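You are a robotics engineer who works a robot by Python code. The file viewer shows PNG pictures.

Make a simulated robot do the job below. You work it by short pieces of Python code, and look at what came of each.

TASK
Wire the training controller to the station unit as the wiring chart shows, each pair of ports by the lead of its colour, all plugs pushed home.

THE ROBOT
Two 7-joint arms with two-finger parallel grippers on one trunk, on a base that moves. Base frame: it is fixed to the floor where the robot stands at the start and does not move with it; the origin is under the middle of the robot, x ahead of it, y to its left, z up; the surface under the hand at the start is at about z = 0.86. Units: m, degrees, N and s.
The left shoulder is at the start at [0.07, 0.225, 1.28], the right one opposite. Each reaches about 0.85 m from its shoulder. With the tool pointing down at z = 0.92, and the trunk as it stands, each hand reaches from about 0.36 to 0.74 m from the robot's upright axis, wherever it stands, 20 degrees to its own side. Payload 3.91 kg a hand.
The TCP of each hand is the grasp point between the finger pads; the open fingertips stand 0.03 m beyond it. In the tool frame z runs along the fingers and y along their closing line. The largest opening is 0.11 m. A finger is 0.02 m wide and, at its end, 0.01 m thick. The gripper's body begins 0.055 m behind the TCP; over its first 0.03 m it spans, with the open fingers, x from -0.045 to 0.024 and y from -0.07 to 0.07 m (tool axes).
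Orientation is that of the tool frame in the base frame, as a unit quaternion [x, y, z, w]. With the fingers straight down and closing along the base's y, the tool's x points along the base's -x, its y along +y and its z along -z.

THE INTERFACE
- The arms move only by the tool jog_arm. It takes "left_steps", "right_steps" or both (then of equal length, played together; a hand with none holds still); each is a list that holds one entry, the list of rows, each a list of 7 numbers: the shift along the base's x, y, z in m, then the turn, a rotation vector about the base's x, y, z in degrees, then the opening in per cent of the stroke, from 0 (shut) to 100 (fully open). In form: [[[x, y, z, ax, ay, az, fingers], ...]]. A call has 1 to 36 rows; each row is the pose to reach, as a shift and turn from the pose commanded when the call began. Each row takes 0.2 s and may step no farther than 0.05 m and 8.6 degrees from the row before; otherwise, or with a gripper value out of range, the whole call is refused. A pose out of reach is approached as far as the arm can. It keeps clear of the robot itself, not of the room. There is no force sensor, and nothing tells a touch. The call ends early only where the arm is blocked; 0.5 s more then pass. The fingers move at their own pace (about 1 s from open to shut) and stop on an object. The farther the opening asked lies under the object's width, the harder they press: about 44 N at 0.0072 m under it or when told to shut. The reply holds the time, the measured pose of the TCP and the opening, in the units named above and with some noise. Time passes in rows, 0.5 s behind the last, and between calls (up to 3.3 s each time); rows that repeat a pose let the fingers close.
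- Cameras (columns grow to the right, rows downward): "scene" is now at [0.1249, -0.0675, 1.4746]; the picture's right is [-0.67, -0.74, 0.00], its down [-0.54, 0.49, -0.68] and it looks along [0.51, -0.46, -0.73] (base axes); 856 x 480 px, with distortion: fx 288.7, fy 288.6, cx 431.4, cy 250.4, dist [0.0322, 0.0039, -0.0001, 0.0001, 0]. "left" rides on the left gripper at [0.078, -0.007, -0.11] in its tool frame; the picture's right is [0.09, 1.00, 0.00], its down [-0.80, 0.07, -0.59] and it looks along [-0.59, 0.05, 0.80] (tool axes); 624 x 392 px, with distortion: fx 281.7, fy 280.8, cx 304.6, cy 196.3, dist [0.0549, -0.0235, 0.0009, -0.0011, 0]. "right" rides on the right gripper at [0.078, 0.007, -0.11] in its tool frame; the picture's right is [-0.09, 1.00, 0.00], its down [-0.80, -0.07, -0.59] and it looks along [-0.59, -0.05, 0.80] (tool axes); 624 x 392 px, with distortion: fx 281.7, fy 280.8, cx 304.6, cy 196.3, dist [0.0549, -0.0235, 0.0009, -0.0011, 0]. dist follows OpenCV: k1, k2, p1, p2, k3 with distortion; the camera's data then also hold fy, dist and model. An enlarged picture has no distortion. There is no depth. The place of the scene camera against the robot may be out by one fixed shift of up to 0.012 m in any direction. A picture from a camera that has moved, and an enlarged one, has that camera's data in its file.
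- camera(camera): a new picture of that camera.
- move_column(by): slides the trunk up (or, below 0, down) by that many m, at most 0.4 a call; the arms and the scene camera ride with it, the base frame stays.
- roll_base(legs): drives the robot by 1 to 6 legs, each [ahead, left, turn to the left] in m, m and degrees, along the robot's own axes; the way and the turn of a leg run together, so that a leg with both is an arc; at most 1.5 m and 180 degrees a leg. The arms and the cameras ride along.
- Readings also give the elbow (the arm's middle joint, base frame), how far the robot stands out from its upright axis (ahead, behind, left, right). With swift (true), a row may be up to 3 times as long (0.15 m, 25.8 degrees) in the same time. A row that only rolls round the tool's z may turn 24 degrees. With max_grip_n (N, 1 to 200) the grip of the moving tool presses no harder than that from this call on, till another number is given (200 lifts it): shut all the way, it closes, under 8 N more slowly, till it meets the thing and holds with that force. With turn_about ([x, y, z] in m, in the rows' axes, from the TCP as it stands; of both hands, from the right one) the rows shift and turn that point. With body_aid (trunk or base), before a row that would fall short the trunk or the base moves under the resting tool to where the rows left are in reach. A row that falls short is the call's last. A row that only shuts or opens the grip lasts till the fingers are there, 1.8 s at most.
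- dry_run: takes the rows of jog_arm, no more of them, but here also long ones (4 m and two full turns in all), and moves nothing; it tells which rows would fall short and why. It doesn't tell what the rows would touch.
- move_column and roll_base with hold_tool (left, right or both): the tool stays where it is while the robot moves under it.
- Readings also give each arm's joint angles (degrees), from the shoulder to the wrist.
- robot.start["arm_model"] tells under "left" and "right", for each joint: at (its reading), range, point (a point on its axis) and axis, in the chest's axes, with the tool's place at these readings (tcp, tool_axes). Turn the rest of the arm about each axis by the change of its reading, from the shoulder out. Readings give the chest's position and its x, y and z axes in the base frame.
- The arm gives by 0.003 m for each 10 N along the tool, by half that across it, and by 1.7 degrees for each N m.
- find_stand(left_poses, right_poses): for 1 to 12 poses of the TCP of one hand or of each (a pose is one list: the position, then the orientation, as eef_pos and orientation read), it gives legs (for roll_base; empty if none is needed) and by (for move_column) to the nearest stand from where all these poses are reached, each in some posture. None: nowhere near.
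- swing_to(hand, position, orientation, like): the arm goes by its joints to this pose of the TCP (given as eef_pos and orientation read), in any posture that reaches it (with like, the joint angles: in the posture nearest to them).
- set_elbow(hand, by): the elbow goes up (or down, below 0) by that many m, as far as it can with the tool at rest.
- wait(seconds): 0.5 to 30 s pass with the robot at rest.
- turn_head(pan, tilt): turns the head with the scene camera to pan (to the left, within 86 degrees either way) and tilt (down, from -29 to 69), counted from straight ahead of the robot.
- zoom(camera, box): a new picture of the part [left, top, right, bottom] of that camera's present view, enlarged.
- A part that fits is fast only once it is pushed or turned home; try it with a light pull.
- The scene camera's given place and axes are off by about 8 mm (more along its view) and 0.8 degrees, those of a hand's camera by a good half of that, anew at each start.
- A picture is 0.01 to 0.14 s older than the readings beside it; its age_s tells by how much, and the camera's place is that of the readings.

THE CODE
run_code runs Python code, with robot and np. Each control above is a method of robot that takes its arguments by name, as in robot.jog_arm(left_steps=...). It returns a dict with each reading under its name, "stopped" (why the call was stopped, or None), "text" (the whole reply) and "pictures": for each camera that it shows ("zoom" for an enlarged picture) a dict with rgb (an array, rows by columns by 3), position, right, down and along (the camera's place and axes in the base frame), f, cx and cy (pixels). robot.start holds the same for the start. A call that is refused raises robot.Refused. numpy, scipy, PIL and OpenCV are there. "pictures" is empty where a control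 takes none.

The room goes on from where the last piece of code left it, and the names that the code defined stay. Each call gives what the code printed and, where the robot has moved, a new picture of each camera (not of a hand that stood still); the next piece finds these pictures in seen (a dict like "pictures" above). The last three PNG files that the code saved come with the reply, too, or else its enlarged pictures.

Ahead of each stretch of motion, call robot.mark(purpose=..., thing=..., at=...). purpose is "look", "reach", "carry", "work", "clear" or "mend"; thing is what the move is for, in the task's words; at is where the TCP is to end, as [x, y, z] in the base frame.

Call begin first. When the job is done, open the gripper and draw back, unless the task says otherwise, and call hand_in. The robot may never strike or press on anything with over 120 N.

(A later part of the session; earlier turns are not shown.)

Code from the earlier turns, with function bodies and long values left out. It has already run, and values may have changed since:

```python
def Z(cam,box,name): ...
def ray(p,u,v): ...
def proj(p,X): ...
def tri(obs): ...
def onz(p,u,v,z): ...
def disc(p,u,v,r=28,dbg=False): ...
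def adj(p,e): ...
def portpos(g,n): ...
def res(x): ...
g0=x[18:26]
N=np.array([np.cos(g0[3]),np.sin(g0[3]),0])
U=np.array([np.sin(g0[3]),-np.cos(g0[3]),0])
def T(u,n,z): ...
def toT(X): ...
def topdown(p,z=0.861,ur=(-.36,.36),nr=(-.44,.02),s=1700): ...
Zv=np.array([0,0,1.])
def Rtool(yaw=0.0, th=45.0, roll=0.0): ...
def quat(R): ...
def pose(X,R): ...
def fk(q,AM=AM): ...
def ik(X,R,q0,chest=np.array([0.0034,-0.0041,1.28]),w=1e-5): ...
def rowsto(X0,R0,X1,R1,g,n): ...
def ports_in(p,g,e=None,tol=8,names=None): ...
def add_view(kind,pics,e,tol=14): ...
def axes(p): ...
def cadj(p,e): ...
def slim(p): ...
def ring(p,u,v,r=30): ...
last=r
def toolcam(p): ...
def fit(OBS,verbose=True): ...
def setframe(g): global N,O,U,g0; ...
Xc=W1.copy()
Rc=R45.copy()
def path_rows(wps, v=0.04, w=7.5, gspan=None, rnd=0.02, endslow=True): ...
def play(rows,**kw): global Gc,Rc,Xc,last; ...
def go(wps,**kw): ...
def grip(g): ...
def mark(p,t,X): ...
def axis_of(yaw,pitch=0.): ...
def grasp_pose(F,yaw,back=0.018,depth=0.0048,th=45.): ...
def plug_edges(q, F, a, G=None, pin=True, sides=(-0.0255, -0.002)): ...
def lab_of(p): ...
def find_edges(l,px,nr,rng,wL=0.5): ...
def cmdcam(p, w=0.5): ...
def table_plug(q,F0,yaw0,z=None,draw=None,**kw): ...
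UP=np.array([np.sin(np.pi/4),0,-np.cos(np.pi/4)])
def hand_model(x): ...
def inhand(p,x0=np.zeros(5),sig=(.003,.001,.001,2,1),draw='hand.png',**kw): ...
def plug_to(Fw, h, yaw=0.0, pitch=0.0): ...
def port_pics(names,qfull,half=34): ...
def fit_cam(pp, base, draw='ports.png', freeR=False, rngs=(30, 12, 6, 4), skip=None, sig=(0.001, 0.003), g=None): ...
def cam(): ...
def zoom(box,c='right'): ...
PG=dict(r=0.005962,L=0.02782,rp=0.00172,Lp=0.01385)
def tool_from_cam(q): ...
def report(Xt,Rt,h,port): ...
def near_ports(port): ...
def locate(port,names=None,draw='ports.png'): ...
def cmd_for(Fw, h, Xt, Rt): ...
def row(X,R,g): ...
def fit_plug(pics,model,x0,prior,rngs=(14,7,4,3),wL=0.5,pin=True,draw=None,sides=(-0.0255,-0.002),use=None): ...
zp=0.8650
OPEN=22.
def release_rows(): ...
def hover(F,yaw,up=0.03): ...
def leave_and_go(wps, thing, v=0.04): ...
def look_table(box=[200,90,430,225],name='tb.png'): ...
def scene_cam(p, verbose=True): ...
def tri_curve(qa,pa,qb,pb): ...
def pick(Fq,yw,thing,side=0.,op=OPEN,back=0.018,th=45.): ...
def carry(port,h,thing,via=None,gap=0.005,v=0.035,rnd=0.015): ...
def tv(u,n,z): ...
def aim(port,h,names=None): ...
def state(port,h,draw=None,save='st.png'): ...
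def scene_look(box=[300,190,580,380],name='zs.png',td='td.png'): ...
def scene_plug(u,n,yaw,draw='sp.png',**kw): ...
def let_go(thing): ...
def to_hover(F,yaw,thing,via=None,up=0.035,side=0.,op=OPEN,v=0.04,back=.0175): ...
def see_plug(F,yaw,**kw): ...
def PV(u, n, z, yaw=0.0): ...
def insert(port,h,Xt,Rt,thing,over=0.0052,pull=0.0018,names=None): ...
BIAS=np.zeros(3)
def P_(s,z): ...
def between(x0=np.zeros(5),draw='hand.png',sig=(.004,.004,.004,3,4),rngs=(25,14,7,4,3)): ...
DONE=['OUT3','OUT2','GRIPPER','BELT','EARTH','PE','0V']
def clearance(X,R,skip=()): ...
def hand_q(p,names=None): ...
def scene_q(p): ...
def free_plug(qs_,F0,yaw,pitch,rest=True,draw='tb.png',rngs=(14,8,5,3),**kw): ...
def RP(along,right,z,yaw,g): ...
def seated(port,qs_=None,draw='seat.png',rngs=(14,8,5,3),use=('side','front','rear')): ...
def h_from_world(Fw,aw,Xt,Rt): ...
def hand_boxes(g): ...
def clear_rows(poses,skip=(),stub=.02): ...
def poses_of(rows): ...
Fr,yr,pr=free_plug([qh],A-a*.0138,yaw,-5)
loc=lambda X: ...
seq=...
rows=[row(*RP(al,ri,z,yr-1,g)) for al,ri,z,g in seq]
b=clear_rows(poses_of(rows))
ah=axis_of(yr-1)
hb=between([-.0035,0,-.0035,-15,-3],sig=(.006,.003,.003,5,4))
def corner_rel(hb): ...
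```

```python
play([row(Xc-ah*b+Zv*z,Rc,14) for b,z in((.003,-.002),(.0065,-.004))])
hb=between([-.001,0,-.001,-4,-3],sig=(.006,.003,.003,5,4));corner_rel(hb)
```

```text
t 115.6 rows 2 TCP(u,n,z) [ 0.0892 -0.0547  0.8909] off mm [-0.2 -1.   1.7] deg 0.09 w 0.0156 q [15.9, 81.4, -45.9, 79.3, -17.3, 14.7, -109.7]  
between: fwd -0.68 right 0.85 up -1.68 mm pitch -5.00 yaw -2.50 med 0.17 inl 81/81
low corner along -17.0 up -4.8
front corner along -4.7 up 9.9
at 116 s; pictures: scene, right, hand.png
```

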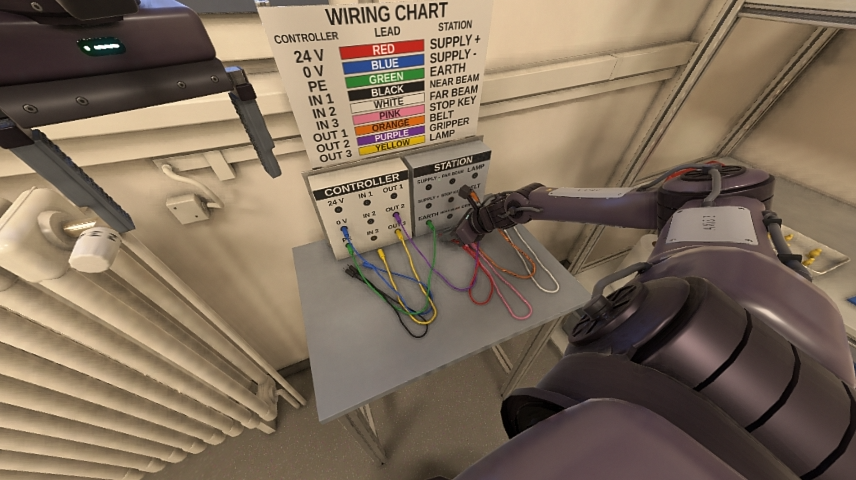

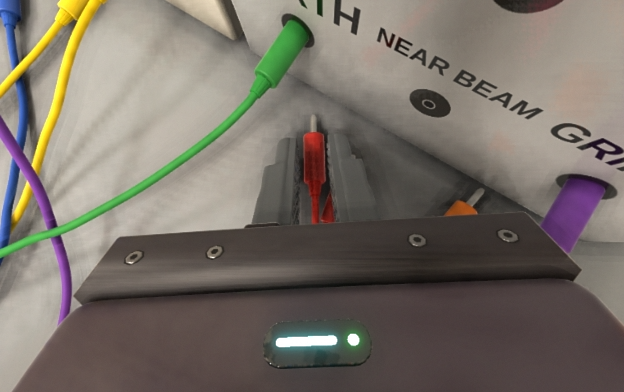

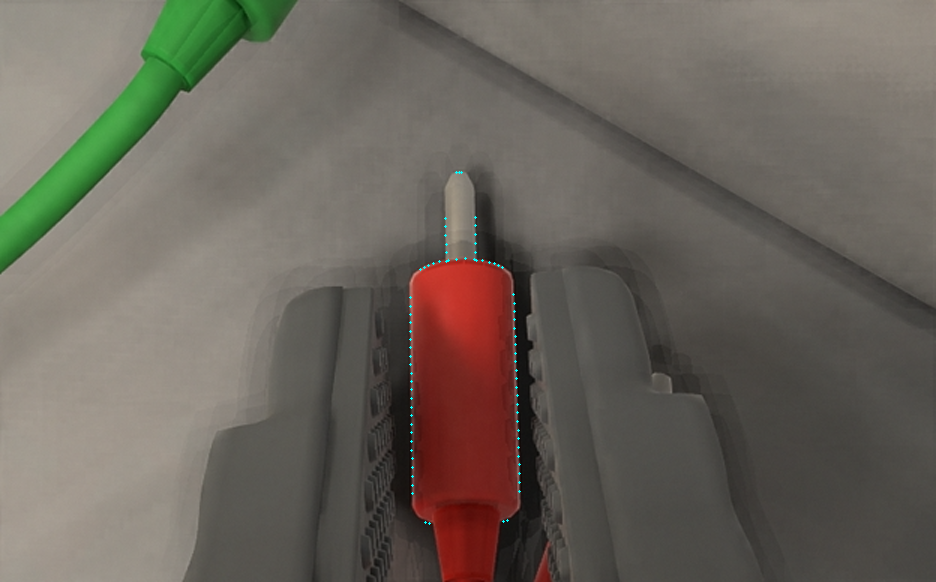

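```python
play([row(Xc+Rc[:,1]*.0005,Rc,0)])
h=inhand(zoom([230,80,400,196]),[hb[0],0,hb[2],hb[3],0],sig=(.003,.001,.0006,2,1.5),rngs=(20,12,7,4,3));corner_rel(h)
assert 0.009<last['right_grip_width']<0.012
def carry(port,h,thing,via=None,gap=0.005,v=0.035,rnd=0.015,check=True):
    Pt=portpos(g0,port);Xp,Rp=plug_to(Pt-N*(PG['Lp']+gap),h);Xp=Xp+BIAS
    wps=[(X,(Rp if R is None else R),0) for X,R in (via or [])]+[(Xp-N*.022,Rp,0),(Xp-N*.006,Rp,0)]
    rows=path_rows(wps,v=v,rnd=rnd)+[row(Xp-N*.0025,Rp,0),row(Xp,Rp,0)]
    b=clear_rows(poses_of(rows)[1:])
    if check: assert min(v_[0] for k,v_ in b.items())>.002
    mark('carry',thing,plug_to(Pt,h)[0])
    play(rows)
    return aim(port,h)
BIAS=np.zeros(3)
Xt,Rt,h=carry('24V',h,'red lead to 24 V',via=[(Xc-ah*.022+Zv*.026,Rc),PV(0.06,-0.095,0.955,28),PV(-0.05,-0.11,1.01,18),PV(-0.17,-0.07,1.023,4)],v=0.032)
qs=scene_look(box=[290,190,590,410],td=None)
```

```text
t 116.6 rows 1 TCP(u,n,z) [ 0.0887 -0.0524  0.8911] off mm [-1.1  1.   1.9] deg 0.37 w 0.0103 q [15.9, 81.3, -45.9, 79.0, -17.2, 15.0, -109.9]  
in hand: fwd -0.21 right 0.15 up -2.89 mm pitch -4.33 yaw -1.35 med 0.23 inl 81/81 sd [0.1096 0.0177 0.2695 0.4038 0.2831]
low corner along -17.6 up -3.4
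front corner along -5.1 up 11.2
clear: BELT-stub 2 (body,row 0), BELT 14 (body,row 0), EARTH-stub 22 (L0,row 0), panel 23 (R0,row 19), EARTH 27 (L0,row 0)
Traceback (most recent call last):
  File "code72", line 14, in <module>
    Xt,Rt,h=carry('24V',h,'red lead to 24 V',via=[(Xc-ah*.022+Zv*.026,Rc),PV(0.06,-0.095,0.955,28),PV(-0.05,-0.11,1.01,18),PV(-0.17,-0.07,1.023,4)],v=0.032)
            ~~~~~^^^^^^^^^^^^^^^^^^^^^^^^^^^^^^^^^^^^^^^^^^^^^^^^^^^^^^^^^^^^^^^^^^^^^^^^^^^^^^^^^^^^^^^^^^^^^^^^^^^^^^^^^^^^^^^^^^^^^^^^^^^^^^^^^^^^^^^^^^^
  File "code72", line 9, in carry
    if check: assert min(v_[0] for k,v_ in b.items())>.002
                     ^^^^^^^^^^^^^^^^^^^^^^^^^^^^^^^^^^^^^
AssertionError
at 117 s; pictures: scene, right, hand.png
```

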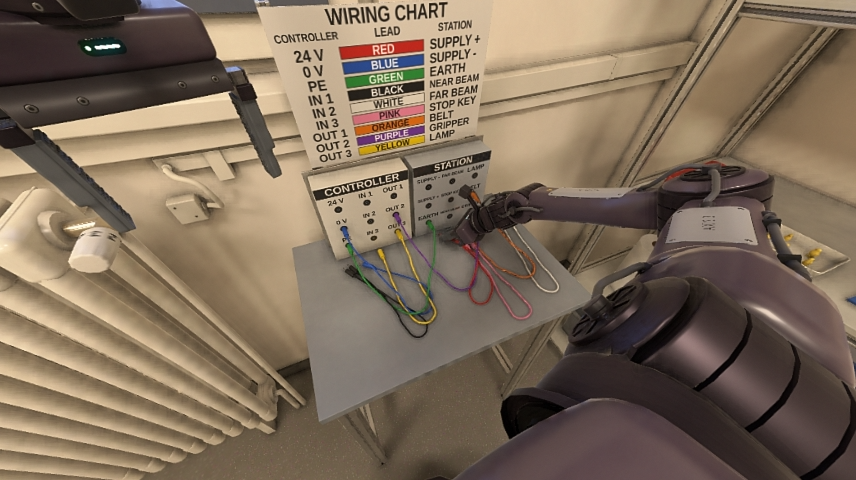

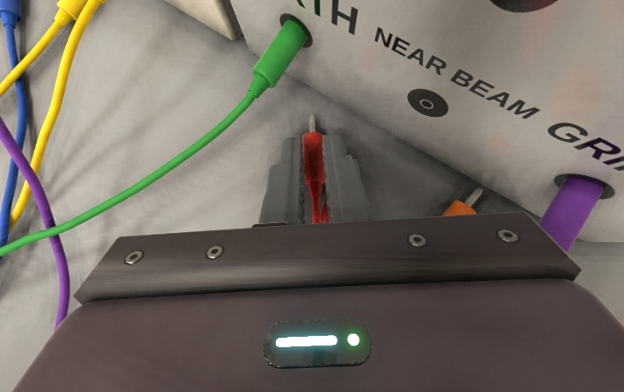

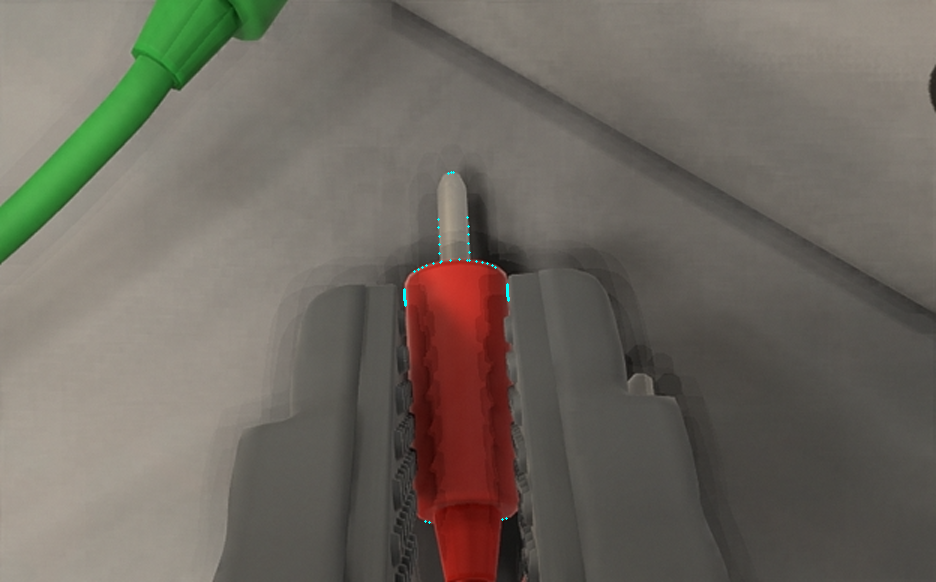

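```python
h=np.array([-.0004,.00015,-.0024,-4.6,-1.3])
Xt,Rt,h=carry('24V',h,'red lead to 24 V',via=[(Xc-N*.028+Zv*.026,Rc),PV(0.05,-0.095,0.955,28),PV(-0.05,-0.11,1.01,18),PV(-0.17,-0.07,1.023,4)],v=0.032)
qs=scene_look(box=[290,190,590,410],td=None)
```

```text
clear: BELT-stub 13 (body,row 0), EARTH-stub 14 (L0,row 0), panel 23 (R0,row 18), BELT 25 (body,row 0), EARTH 26 (L0,row 0)
t 120.9 rows 20 TCP(u,n,z) [-0.1836 -0.0551  1.0458] off mm [-0.8 -1.8 -0.5] deg 0.25 w 0.0103 q [41.7, 46.8, -37.3, 104.6, -62.3, -65.7, -62.2]  
ports: 24V 48 0.05; IN1 48 0.06; 0V 0 -1.00; IN2 48 0.06; dx [ 0.1409 -0.5545 -0.0378] [-0.1517 -0.029   0.0661] R 9.067093219191918
in hand: fwd -0.40 right 0.14 up -2.53 mm pitch -4.23 yaw -1.73 med 0.39 inl 78/81 sd [0.0566 0.0233 0.1139 0.3731 0.4042]
tip-port (u,n,z) [ 0.26 -6.08 -0.55] face-port [  0.14 -19.92  -0.57] yaw -0.48 pitch 0.05
true-cmd [ 0.1299 -0.9552 -0.2427] [ 0.1392  0.2963 -0.0481]
at 121 s; pictures: scene, right, ports.png, hand.png, zs.png
```

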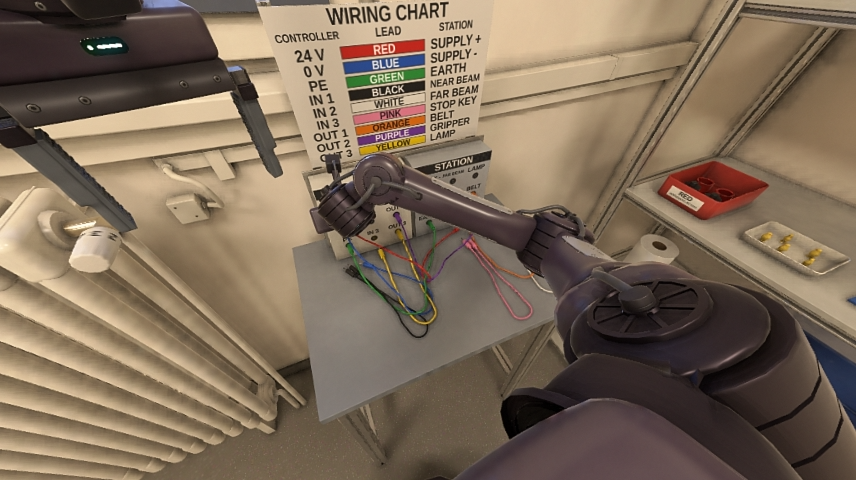

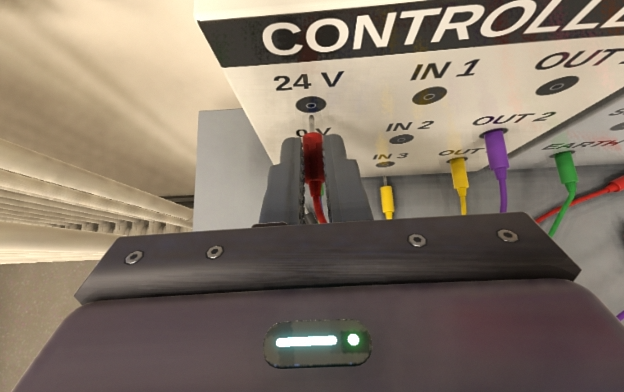

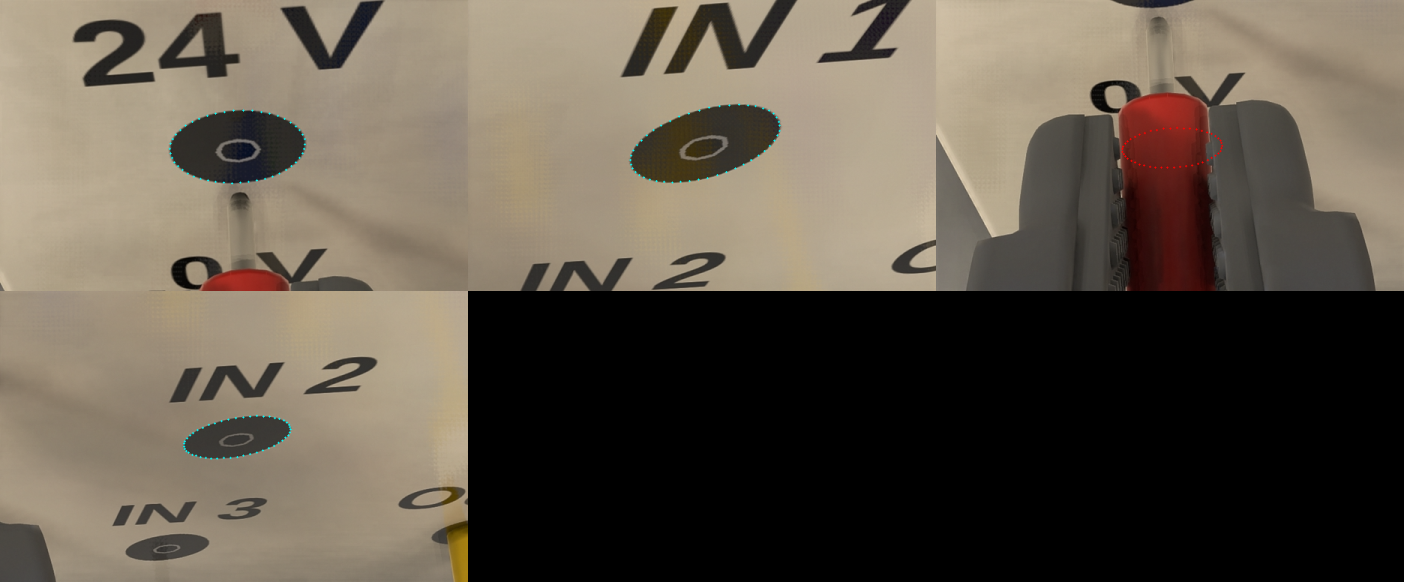

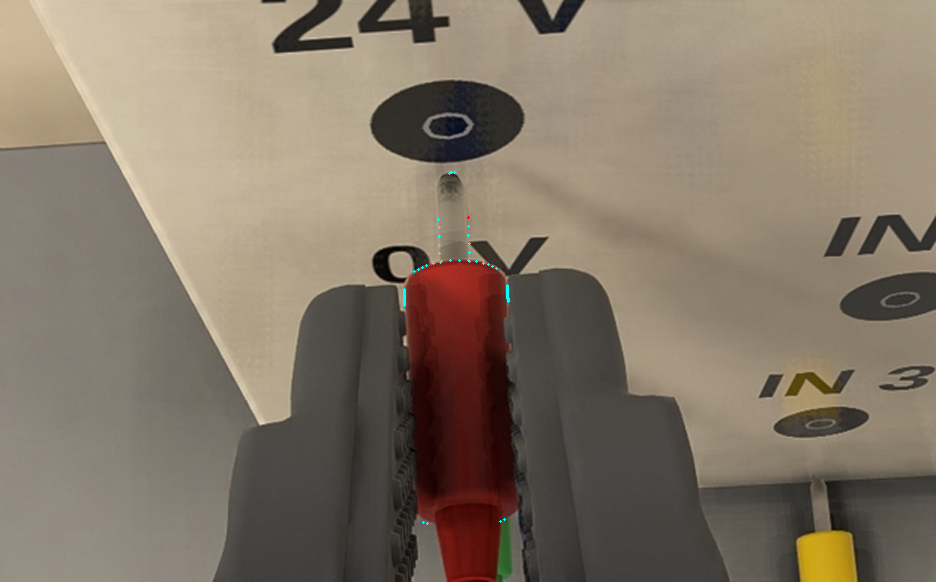

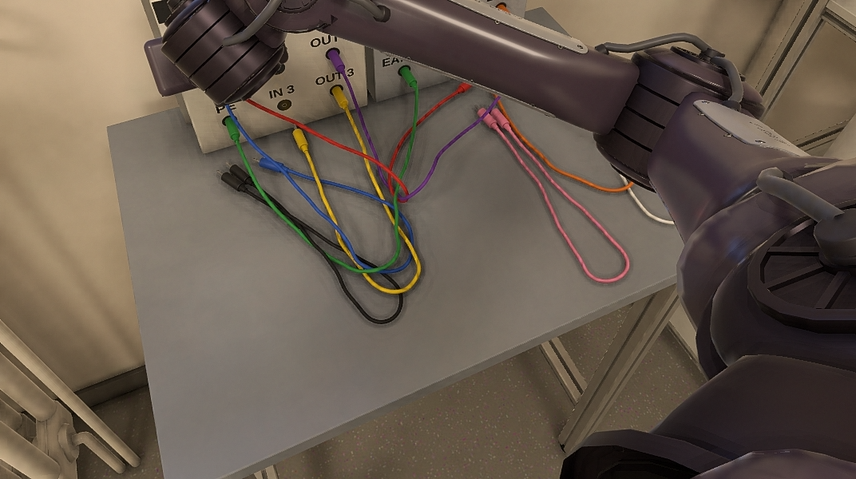

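```python
def enter(port,h,Xt,Rt,thing):
    Pt=portpos(g0,port);Xs,Rs=cmd_for(Pt,h,Xt,Rt);free=(toT(Xt)-toT(Xc))[1]*1000
    mark('work',thing+' into '+port,plug_to(Pt,h)[0])
    play([row(Xs+N*d,Rs,0) for d in(-.0175,-.0155,-.0125,-.009)])
    gap,d=state(port,h,save='st1.png');print('ENTER depth %.2f, deflection %.2f'%(13.85+gap,free-d[1]))
    return (13.85+gap>2.2),Xs,Rs,free,d
def finish(port,h,Xs,Rs,free,thing,over=.0052,pull=.0018):
    play([row(Xs+N*d-Zv*dz,Rs,0) for d,dz in((-.006,.0004),(-.002,.0007),(.002,.001),(over,.0012),(over,.0012))])
    gap,d=state(port,h,save='st1.png')
    print('PUSH gap %.2f mm, deflection %.2f mm'%(-gap,free-d[1]))
    if gap<-0.8: print('NOT HOME');return False
    mark('work',thing+', light pull',Xs-N*pull)
    play([row(Xs+N*.001,Rs,0),row(Xs-N*pull+Zv*.0003,Rs,0)])
    gap2,d=state(port,h,save=None)
    print('PULL gap %.2f mm, deflection %.2f mm'%(-gap2,d[1]-free))
    return gap2>gap-0.5
ok,Xs,Rs,free,d=enter('24V',h,Xt,Rt,'red plug')
if ok:
    ok=finish('24V',h,Xs,Rs,free,'red plug');print(ok)
    if ok: DONE.append('24V')
zs=Z('scene',[400,215,520,305],'zs.png')
```

```text
t 122.3 rows 4 TCP(u,n,z) [-0.1817 -0.044   1.049 ] off mm [ 1.  -1.6  2.1] deg 0.22 w 0.0103 q [43.0, 47.2, -38.3, 102.7, -59.7, -63.8, -65.0]  
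ports: 24V 45 0.06; IN1 48 0.07; 0V 0 -1.00; IN2 48 0.05; dx [ 0.8448  0.8896 -0.4906] [-0.143  -0.0346 -0.086 ] R 9.068169388570368
in hand: fwd -0.35 right 0.11 up -2.62 mm pitch -4.20 yaw -1.41 med 0.42 inl 66/81 sd [0.0538 0.029  0.0967 0.2977 0.5054]
tip-port (u,n,z) [0.32 4.08 1.  ] face-port [ 0.43 -9.77  0.98] yaw 0.46 pitch 0.10
true-cmd [ 0.7154 -1.8118  0.7781]
ENTER depth 4.08, deflection 0.86
t 123.4 rows 5 TCP(u,n,z) [-0.1817 -0.0347  1.0472] off mm [ 1.  -6.6  1.5] deg 0.52 w 0.0103 q [44.5, 46.6, -39.4, 99.8, -57.9, -62.7, -67.4]  
ports: 24V 23 0.06; IN1 48 0.08; 0V 0 -1.00; IN2 48 0.06; dx [ 0.2505  2.2129 -1.7077] [-0.2164  0.0126 -0.048 ] R 9.067018308938747
in hand: fwd -0.46 right 0.03 up -2.56 mm pitch -4.19 yaw -1.42 med 0.07 inl 64/81 sd [0.054  0.0249 0.096  0.2978 0.5007]
tip-port (u,n,z) [ 0.1  13.52  0.63] face-port [ 0.22 -0.33  0.67] yaw 0.47 pitch -0.13
true-cmd [ 0.518  -6.3515  1.7615]
PUSH gap 0.33 mm, deflection 5.40 mm
t 124.0 rows 2 TCP(u,n,z) [-0.1818 -0.0348  1.0471] off mm [ 0.9  0.4 -0.1] deg 0.37 w 0.0103 q [44.1, 46.8, -39.0, 100.8, -58.5, -63.3, -66.4]  
ports: 24V 23 0.07; IN1 48 0.07; 0V 0 -1.00; IN2 48 0.05; dx [ 0.4375 -0.7587 -0.0681] [-0.2499 -0.0402  0.0359] R 9.066455157394904
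in hand: fwd -0.45 right 0.02 up -2.56 mm pitch -4.20 yaw -1.39 med 0.04 inl 65/81 sd [0.0537 0.0248 0.0959 0.2977 0.4974]
tip-port (u,n,z) [ 0.11 13.51  0.66] face-port [ 0.19 -0.34  0.67] yaw 0.31 pitch -0.05
true-cmd [0.4337 0.5866 0.2045]
PULL gap 0.34 mm, deflection 1.54 mm
True
at 124 s; pictures: scene, right, st1.png, zs.png
```

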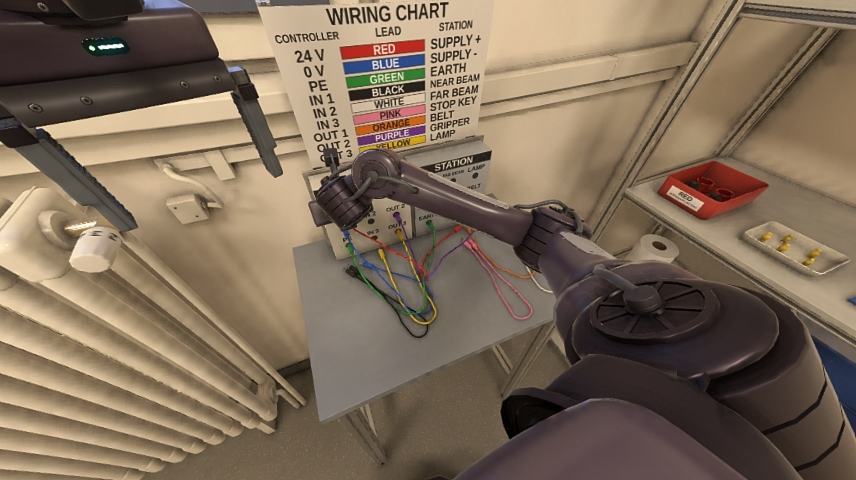

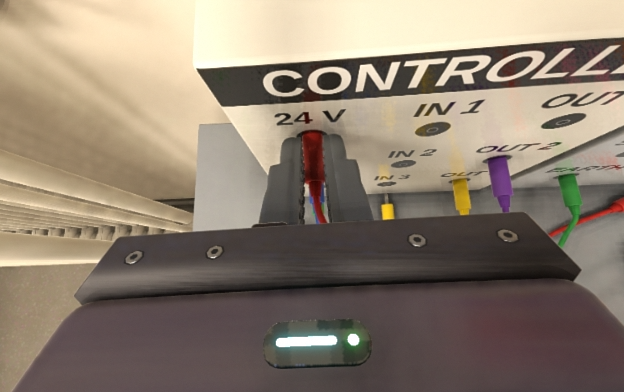

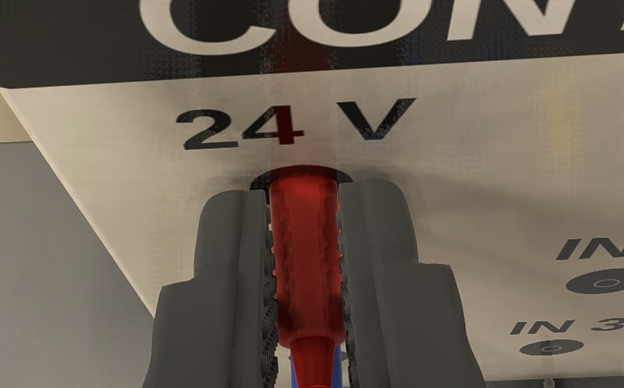

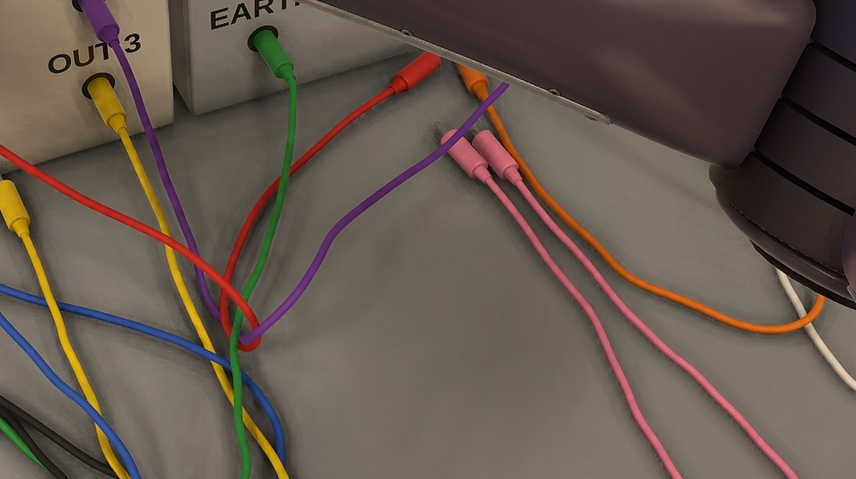

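```python
let_go('red plug in 24 V')
Xg,Rg=grasp_pose(T(0.125,-0.045,zp),-15)
mark('reach','red lead, second plug',Xg)
rows=path_rows([(Xc-N*.028+Zv*.026,Rc,OPEN),(T(-0.03,-0.10,1.055),Rtool(-5),OPEN),(T(0.09,-0.095,1.01),Rtool(-13),OPEN),(Xg+Zv*.065-N*.005,Rg,30)],v=0.045,rnd=0.012)
clear_rows(poses_of(rows)[1:])
play(rows)
zs=Z('right',[230,40,470,200],'zs.png')
qs=scene_look(box=[400,195,530,315],name='zs2.png',td=None)
```

```text
t 124.8 rows 1 TCP(u,n,z) [-0.1819 -0.0342  1.0471] off mm [ 0.8 -0.  -0.1] deg 0.25 w 0.0246 q [44.1, 47.2, -39.6, 101.1, -57.2, -63.4, -67.0]  
clear: 24V-stub 19 (L0,row 0), 24V 22 (L0,row 0), panel 34 (R0,row 0), BELT-stub 36 (R1,row 10), GRIPPER-stub 44 (R0,row 10)
t 128.0 rows 12 TCP(u,n,z) [ 0.1164 -0.082   0.9533] off mm [-0.1 -0.2 -0.3] deg 0.3 w 0.0355 q [-0.2, 93.9, -29.3, 105.1, -24.8, -34.2, -55.0]  
scene ports 3 rms 0.02400627164807233
at 128 s; pictures: scene, right, zs.png, zs2.png
```

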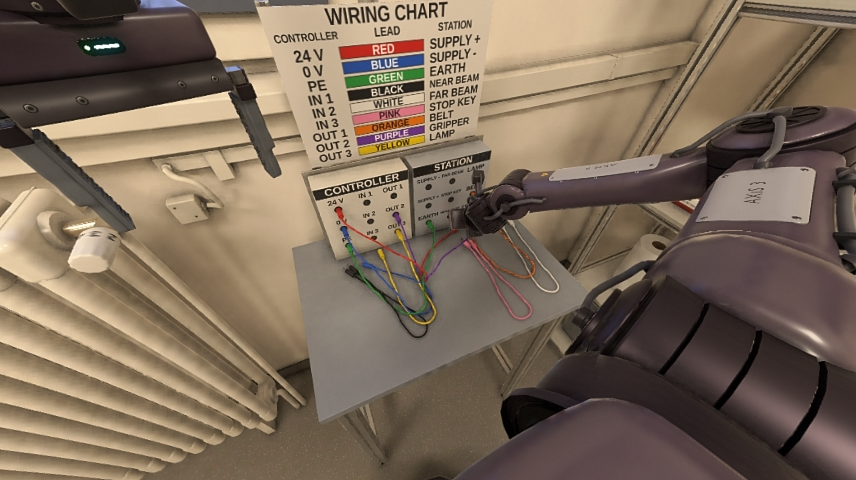

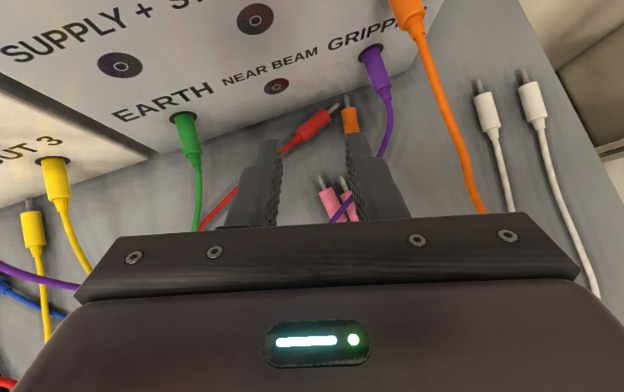

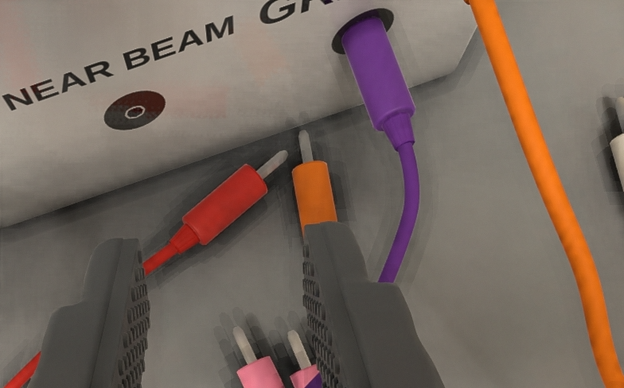

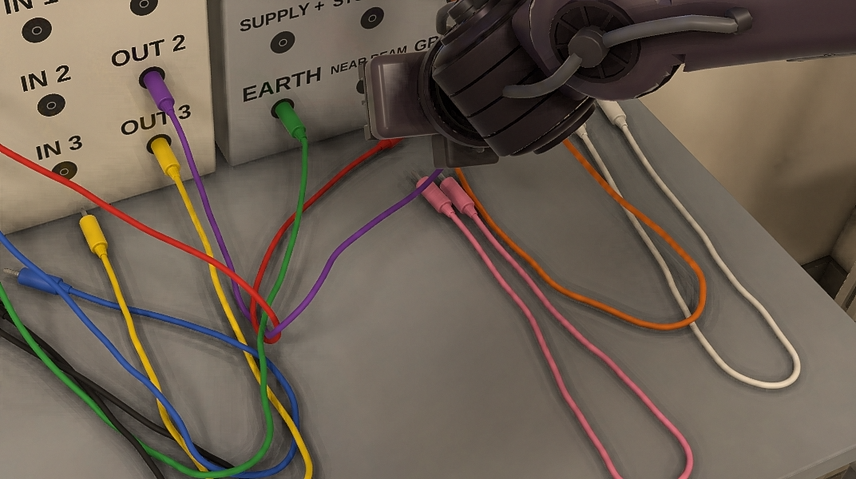

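```python
qh=hand_q(zs)
def guess(q,tip,rear,z=None):
    A=onz(q,*tip,z or zp);B=onz(q,*rear,z or zp);a=(A-B)/np.linalg.norm(A-B);return A-a*.0138,np.degrees(np.arctan2(-a@U,a@N))
Fr,yr,pr=free_plug([qh],*guess(qh,(287,152),(172,252)),0)
Fo,yo=guess(qh,(303,130),(319,225));Fo,yo,_=table_plug(qh,Fo,yo,sides=(-.02,-.002));print('o1',toT(Fo),yo)
print('pink tips',toT(onz(qh,238,327,zp)),toT(onz(qh,292,332,zp)))
qf=cadj(cmdcam(cam()),np.zeros(6))
print('red cable',[toT(onz(qh,*uv,.862)).round(3) for uv in((172,252),(146,268),(40,360))],[toT(onz(qs,*uv,.862)).round(3) for uv in((330,183),(290,225),(262,280))])
for a_ in tri_curve(qh,[(410,170),(410,220),(390,275)],qs,[(520,120),(440,175),(390,210),(340,250),(310,300),(275,335)]): print(a_)
print('purple apparent',[toT(onz(qs,*uv,.88)).round(3) for uv in((440,175),(390,210),(340,250),(310,300),(275,335))])
for yaw in(-20,-30,-40,-50):
    c=Fr-axis_of(yr)*.0175;c[2]=.8646
    X,R=grasp_pose(c,yaw,back=0);print(yaw,end=' ');clear_rows([(X,R,20)])
```

```text
ports: SUP+ 48 0.06; NEAR 48 0.07; STOP 48 0.23; dx [0.6029 0.2283 0.2862] [-0.1572 -0.0154 -0.0202] R 9.070212764208833
plug [ 0.1468 -0.0146  0.8644] yaw -67.6 pitch 0.0 med 0.06 inl 81/81 [0.1881 0.1476 0.5338 0.3034 0.7673]
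o1 [ 0.1648 -0.0173  0.8637] -10.10318548965961
pink tips [ 0.1248 -0.0612  0.865 ] [ 0.1408 -0.0685  0.865 ]
red cable [array([ 0.112, -0.029,  0.862]), array([ 0.102, -0.031,  0.862]), array([ 0.059, -0.049,  0.862])] [array([ 0.065, -0.047,  0.862]), array([ 0.021, -0.073,  0.862]), array([-0.016, -0.111,  0.862])]
(array([ 0.2183, -0.0084,  0.8043]), 0.2)
(array([ 0.1977, -0.0389,  0.8404]), 0.2)
(array([ 0.1772, -0.0612,  0.8647]), 0.3)
purple apparent [array([ 0.132, -0.086,  0.88 ]), array([ 0.083, -0.103,  0.88 ]), array([ 0.036, -0.122,  0.88 ]), array([-0.   , -0.153,  0.88 ]), array([-0.032, -0.17 ,  0.88 ])]
-20 clear: panel 1 (L0,row 0), EARTH-stub 9 (body,row 0), EARTH 23 (body,row 0), GRIPPER 23 (R1,row 0), BELT-stub 26 (body,row 0)
-30 clear: panel -2 (L0,row 0), EARTH-stub 2 (body,row 0), EARTH 14 (body,row 0), GRIPPER 27 (R1,row 0), GRIPPER-stub 29 (R1,row 0)
-40 clear: panel -3 (L0,row 0), EARTH-stub -2 (body,row 0), EARTH 7 (body,row 0), GRIPPER 31 (R1,row 0), GRIPPER-stub 32 (R1,row 0)
-50 clear: panel -9 (body,row 0), EARTH-stub -2 (body,row 0), EARTH 1 (body,row 0), OUT2-stub 32 (body,row 0), GRIPPER 35 (R0,row 0)
at 128 s; pictures: tb.png
```

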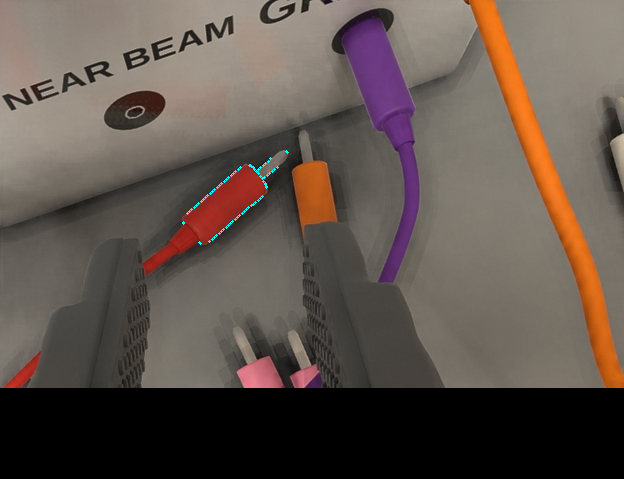

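```python
def CP_(u,n,z,yaw,g):
    X,R=grasp_pose(T(u,n,.8646+z),yaw,back=0);return X,R,g
for yaw in(-20,-25,-30):
    print(yaw);clear_rows([CP_(.1055,-.031,0,yaw,22)]);clear_rows([CP_(.1055,-.031,.02,yaw,22)]);clear_rows([CP_(.098,-.058,0,yaw,4)])
clear_rows([CP_(.089,-.086,0,-12,4)])
```

```text
-20
clear: panel 10 (L0,row 0), EARTH-stub 14 (L1,row 0), EARTH 21 (L1,row 0), BELT-stub 43 (body,row 0), GRIPPER 48 (R1,row 0)
clear: panel 10 (L0,row 0), EARTH-stub 18 (L1,row 0), EARTH 21 (L1,row 0), BELT-stub 39 (body,row 0), GRIPPER 47 (R0,row 0)
clear: EARTH-stub 23 (L1,row 0), EARTH 32 (L1,row 0), panel 40 (L0,row 0), GRIPPER-stub 64 (R1,row 0), OUT2-stub 65 (body,row 0)
-25
clear: panel 9 (L0,row 0), EARTH-stub 10 (L1,row 0), EARTH 18 (L1,row 0), BELT-stub 49 (body,row 0), GRIPPER 50 (R1,row 0)
clear: panel 9 (L0,row 0), EARTH-stub 17 (L1,row 0), EARTH 19 (L1,row 0), BELT-stub 46 (body,row 0), GRIPPER 46 (R0,row 0)
clear: EARTH-stub 21 (L1,row 0), EARTH 31 (L1,row 0), panel 39 (L0,row 0), OUT2-stub 60 (body,row 0), OUT3-stub 61 (body,row 0)
-30
clear: EARTH-stub 6 (L1,row 0), panel 8 (L0,row 0), EARTH 16 (L1,row 0), OUT2-stub 47 (body,row 0), OUT3-stub 47 (body,row 0)
clear: panel 8 (L0,row 0), EARTH-stub 15 (L1,row 0), EARTH 16 (L1,row 0), GRIPPER 46 (R0,row 0), OUT2-stub 47 (body,row 0)
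clear: EARTH-stub 19 (L1,row 0), EARTH 30 (L1,row 0), panel 38 (L0,row 0), OUT2-stub 54 (body,row 0), OUT3-stub 54 (body,row 0)
clear: EARTH-stub 32 (L1,row 0), EARTH 49 (L1,row 0), panel 69 (L0,row 0), OUT2-stub 79 (body,row 0), GRIPPER-stub 79 (R1,row 0)
at 128 s; pictures: none, as the robot has not moved
```

```python
mark('mend','red lead, plug against the panel',CP_(.1055,-.031,0,-27,22)[0])
rows=path_rows([CP_(.1045,-.036,.025,-26,22),CP_(.1055,-.031,.012,-27,22),CP_(.1055,-.031,0,-27,22)],v=0.018,rnd=0.004)
for r_ in rows: r_[6]=22.
clear_rows(poses_of(rows));play(rows)
zs=Z('right',[230,80,420,210],'zs.png')
```

```text
clear: panel 8 (L0,row 5), EARTH-stub 9 (L1,row 6), EARTH 17 (L1,row 5), BELT-stub 40 (R1,row 0), GRIPPER 45 (R0,row 2)
t 129.8 rows 7 TCP(u,n,z) [ 0.0979 -0.0436  0.8885] off mm [-0.8  0.7  0.3] deg 0.17 w 0.0243 q [11.5, 67.2, -30.2, 89.3, -26.8, -50.3, -68.1]
at 130 s; pictures: scene, right, zs.png
```

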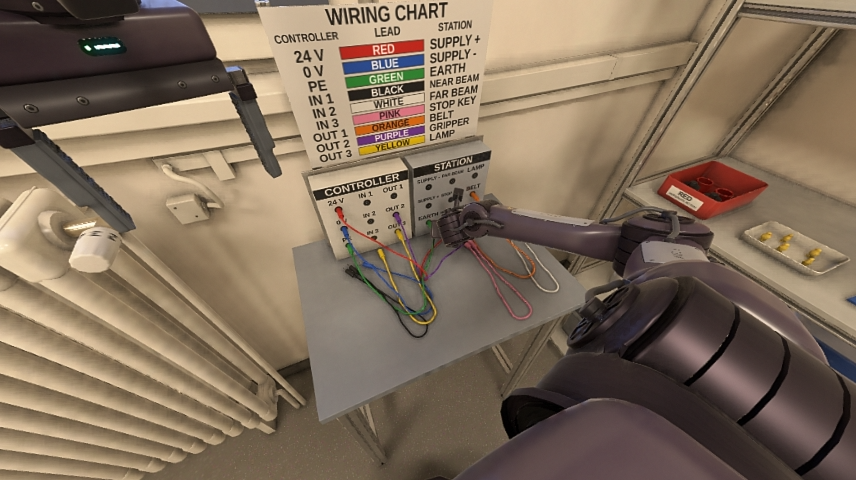

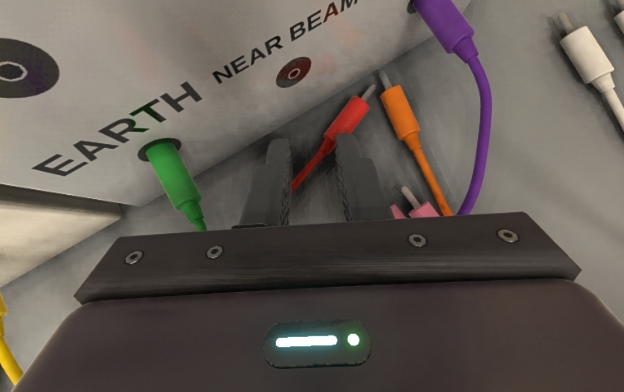

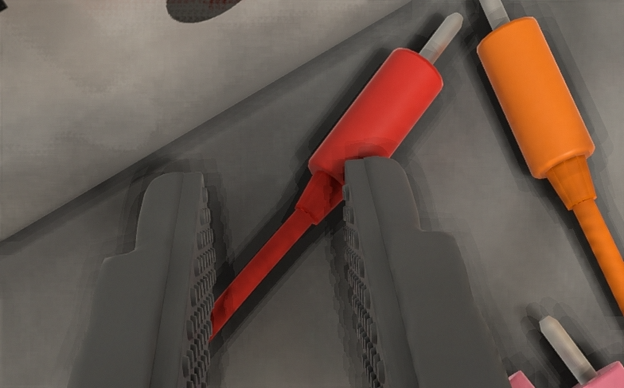

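```python
mark('mend','red lead, draw the plug out',CP_(.089,-.086,0,-10,3)[0])
play([row(*CP_(.1045,-.0335,0,-27,22)),row(*CP_(.1045,-.0335,0,-27,2))])
rows=path_rows([CP_(.099,-.06,.0005,-26,2),CP_(.089,-.086,.0005,-10,2)],v=0.014,w=4,rnd=0.008)
play(rows)
zs=Z('right',[230,50,420,200],'zs.png')
```

```text
t 132.0 rows 2 TCP(u,n,z) [ 0.097  -0.0468  0.8892] off mm [-0.7 -0.1  1. ] deg 0.25 w 0.0014 q [11.1, 67.5, -30.3, 89.9, -26.4, -50.8, -67.7]  
t 134.2 rows 9 TCP(u,n,z) [ 0.0865 -0.1008  0.8883] off mm [ 0.1 -0.1 -0.4] deg 0.24 w 0.0036 q [-1.8, 84.6, -34.9, 103.1, -12.2, -37.1, -69.4]
at 134 s; pictures: scene, right, zs.png
```

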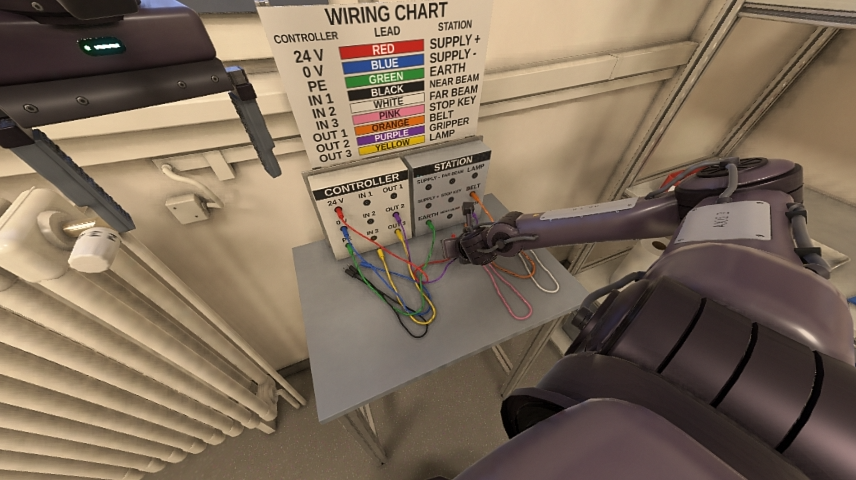

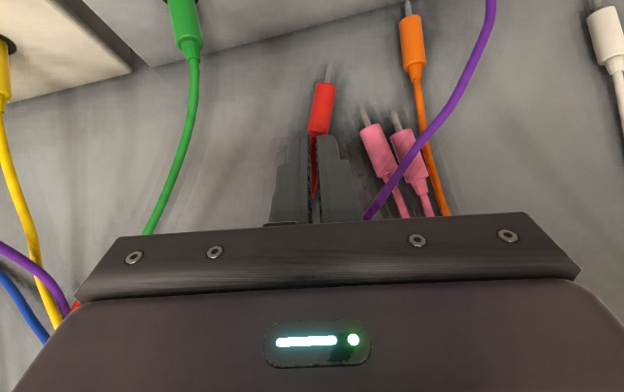

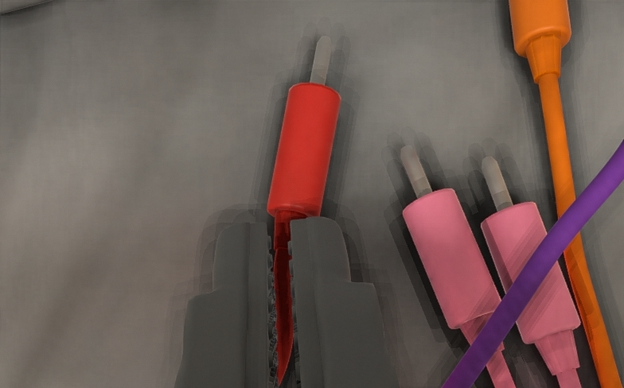

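```python
play([row(Xc,Rc,18)])
zs=zoom([230,50,420,200]);qh=hand_q(zs) if False else cmdcam(zs)
c=Xc+Rc@[-.0095,0,.0306]
Fr,yr,pr=free_plug([qh],np.r_[(c+axis_of(-22)*.043)[:2],zp],-24,0,rngs=(40,25,14,8,4))
```

```text
t 135.1 rows 1 TCP(u,n,z) [ 0.0857 -0.1023  0.8889] off mm [-0.7 -1.6  0.2] deg 0.18 w 0.0194 q [-1.8, 84.8, -34.8, 103.3, -12.5, -37.1, -69.1]  
plug [ 0.0969 -0.0486  0.8648] yaw -1.4 pitch -1.2 med 0.13 inl 5/81 [0.9295 0.5853 0.7001 1.5511 9.2194]
at 135 s; pictures: scene, right, tb.png
```

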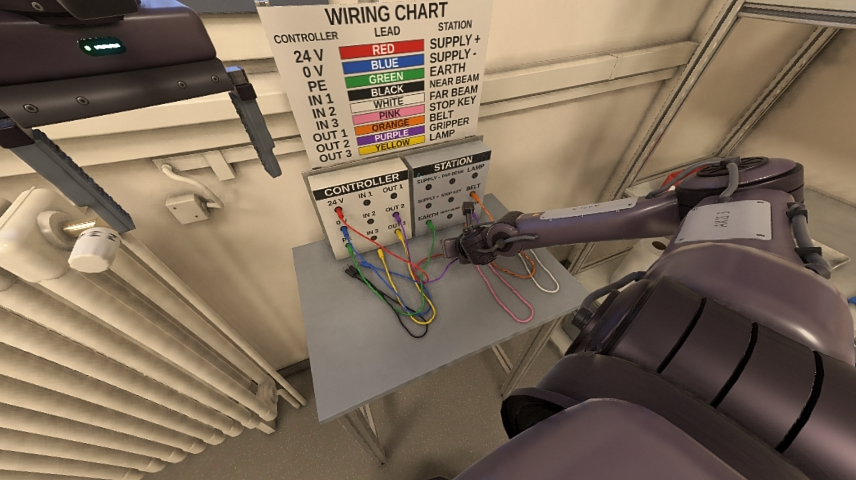

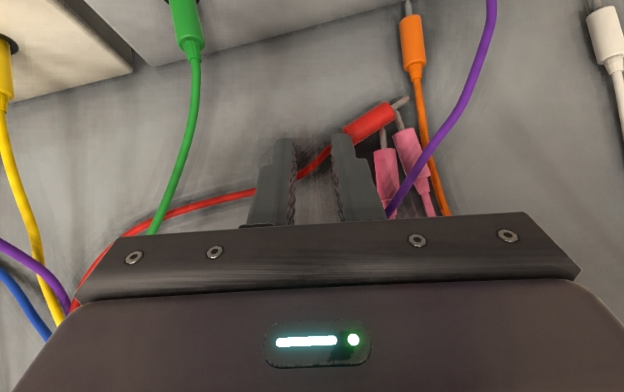

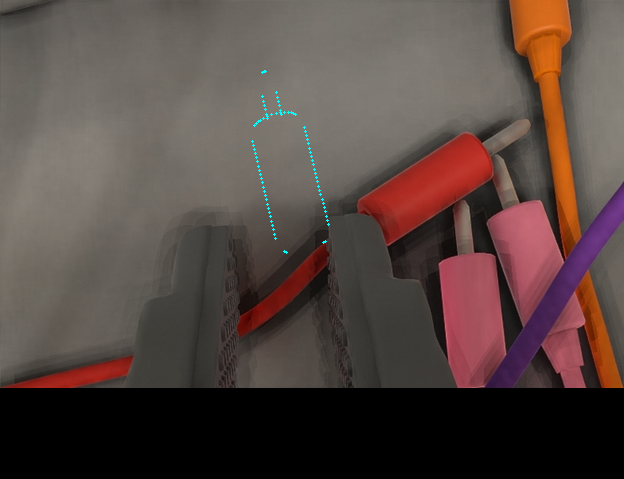

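```python
Fr,yr,pr=free_plug([qh],*guess(qh,(529,124),(372,224)),0,sides=(-.02,-.002))
for nm,t_,r_ in(('p1',(461,201),(472,380)),('p2',(498,157),(556,335))):
    F_,y_=guess(qh,t_,r_);print(nm,toT(F_),y_)
print('cable',[toT(onz(qh,*uv,.863)).round(3) for uv in((325,258),(242,325),(130,368),(0,390))],'corner',toT(c))
for yaw in(-45,-50,-55): clear_rows([CP_(.092,-.062,0,yaw,25)])
```

```text
plug [ 0.1379 -0.0665  0.864 ] yaw -70.8 pitch 0.7 med 0.11 inl 79/81 [0.0917 0.1666 0.3465 0.1784 0.4448]
p1 [ 0.1285 -0.0896  0.865 ] -12.416502797079895
p2 [ 0.1421 -0.0823  0.865 ] 0.810130833423677
cable [array([ 0.1  , -0.08 ,  0.863]), array([ 0.079, -0.091,  0.863]), array([ 0.053, -0.094,  0.863]), array([ 0.023, -0.092,  0.863])] corner [ 0.089  -0.086   0.8603]
clear: EARTH-stub 2 (L1,row 0), EARTH 16 (L1,row 0), OUT2-stub 30 (body,row 0), OUT3-stub 30 (body,row 0), panel 35 (L0,row 0)
clear: EARTH-stub -1 (L1,row 0), EARTH 14 (L1,row 0), OUT2-stub 21 (body,row 0), OUT3-stub 22 (body,row 0), panel 32 (body,row 0)
clear: EARTH-stub -2 (L1,row 0), OUT2-stub 12 (body,row 0), EARTH 13 (L1,row 0), OUT3-stub 17 (body,row 0), panel 26 (body,row 0)
at 135 s; pictures: tb.png
```

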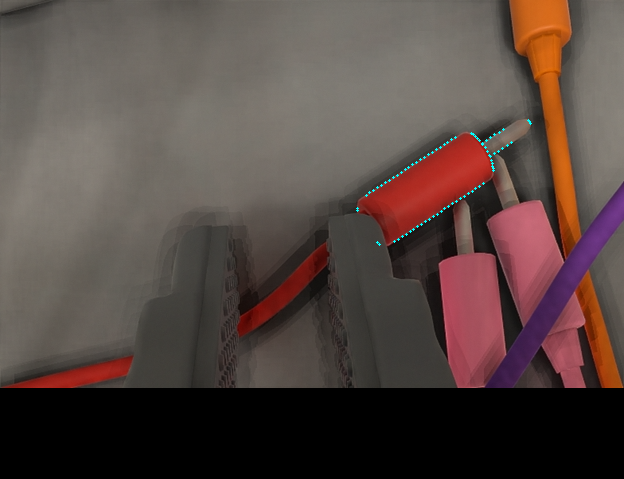

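```python
mark('mend','red lead, draw the plug clear of the pink plugs',CP_(.075,-.070,0,-38,22)[0])
play([row(*CP_(.089,-.085,.0003,-10,3))])
rows=path_rows([CP_(.075,-.070,.0003,-38,3)],v=0.014,w=6)
clear_rows(poses_of(rows))
play(rows+[rows[-1][:6]+[22.]])
zs=Z('right',[230,60,440,200],'zs.png');qh=cmdcam(zs)
```

```text
t 136.0 rows 1 TCP(u,n,z) [ 0.0858 -0.0998  0.8884] off mm [-0.6 -0.1 -0.1] deg 0.29 w 0.0034 q [-1.6, 84.5, -34.7, 102.8, -12.7, -36.9, -69.3]  
clear: EARTH-stub 6 (L1,row 6), EARTH 22 (L1,row 6), OUT2-stub 32 (body,row 6), OUT3-stub 33 (body,row 6), OUT2 45 (body,row 6)
t 139.0 rows 8 TCP(u,n,z) [ 0.0659 -0.0816  0.8886] off mm [0.1 0.1 0.1] deg 0.11 w 0.0248 q [9.5, 61.0, -25.7, 95.1, -35.4, -67.1, -55.9]
at 139 s; pictures: scene, right, zs.png
```

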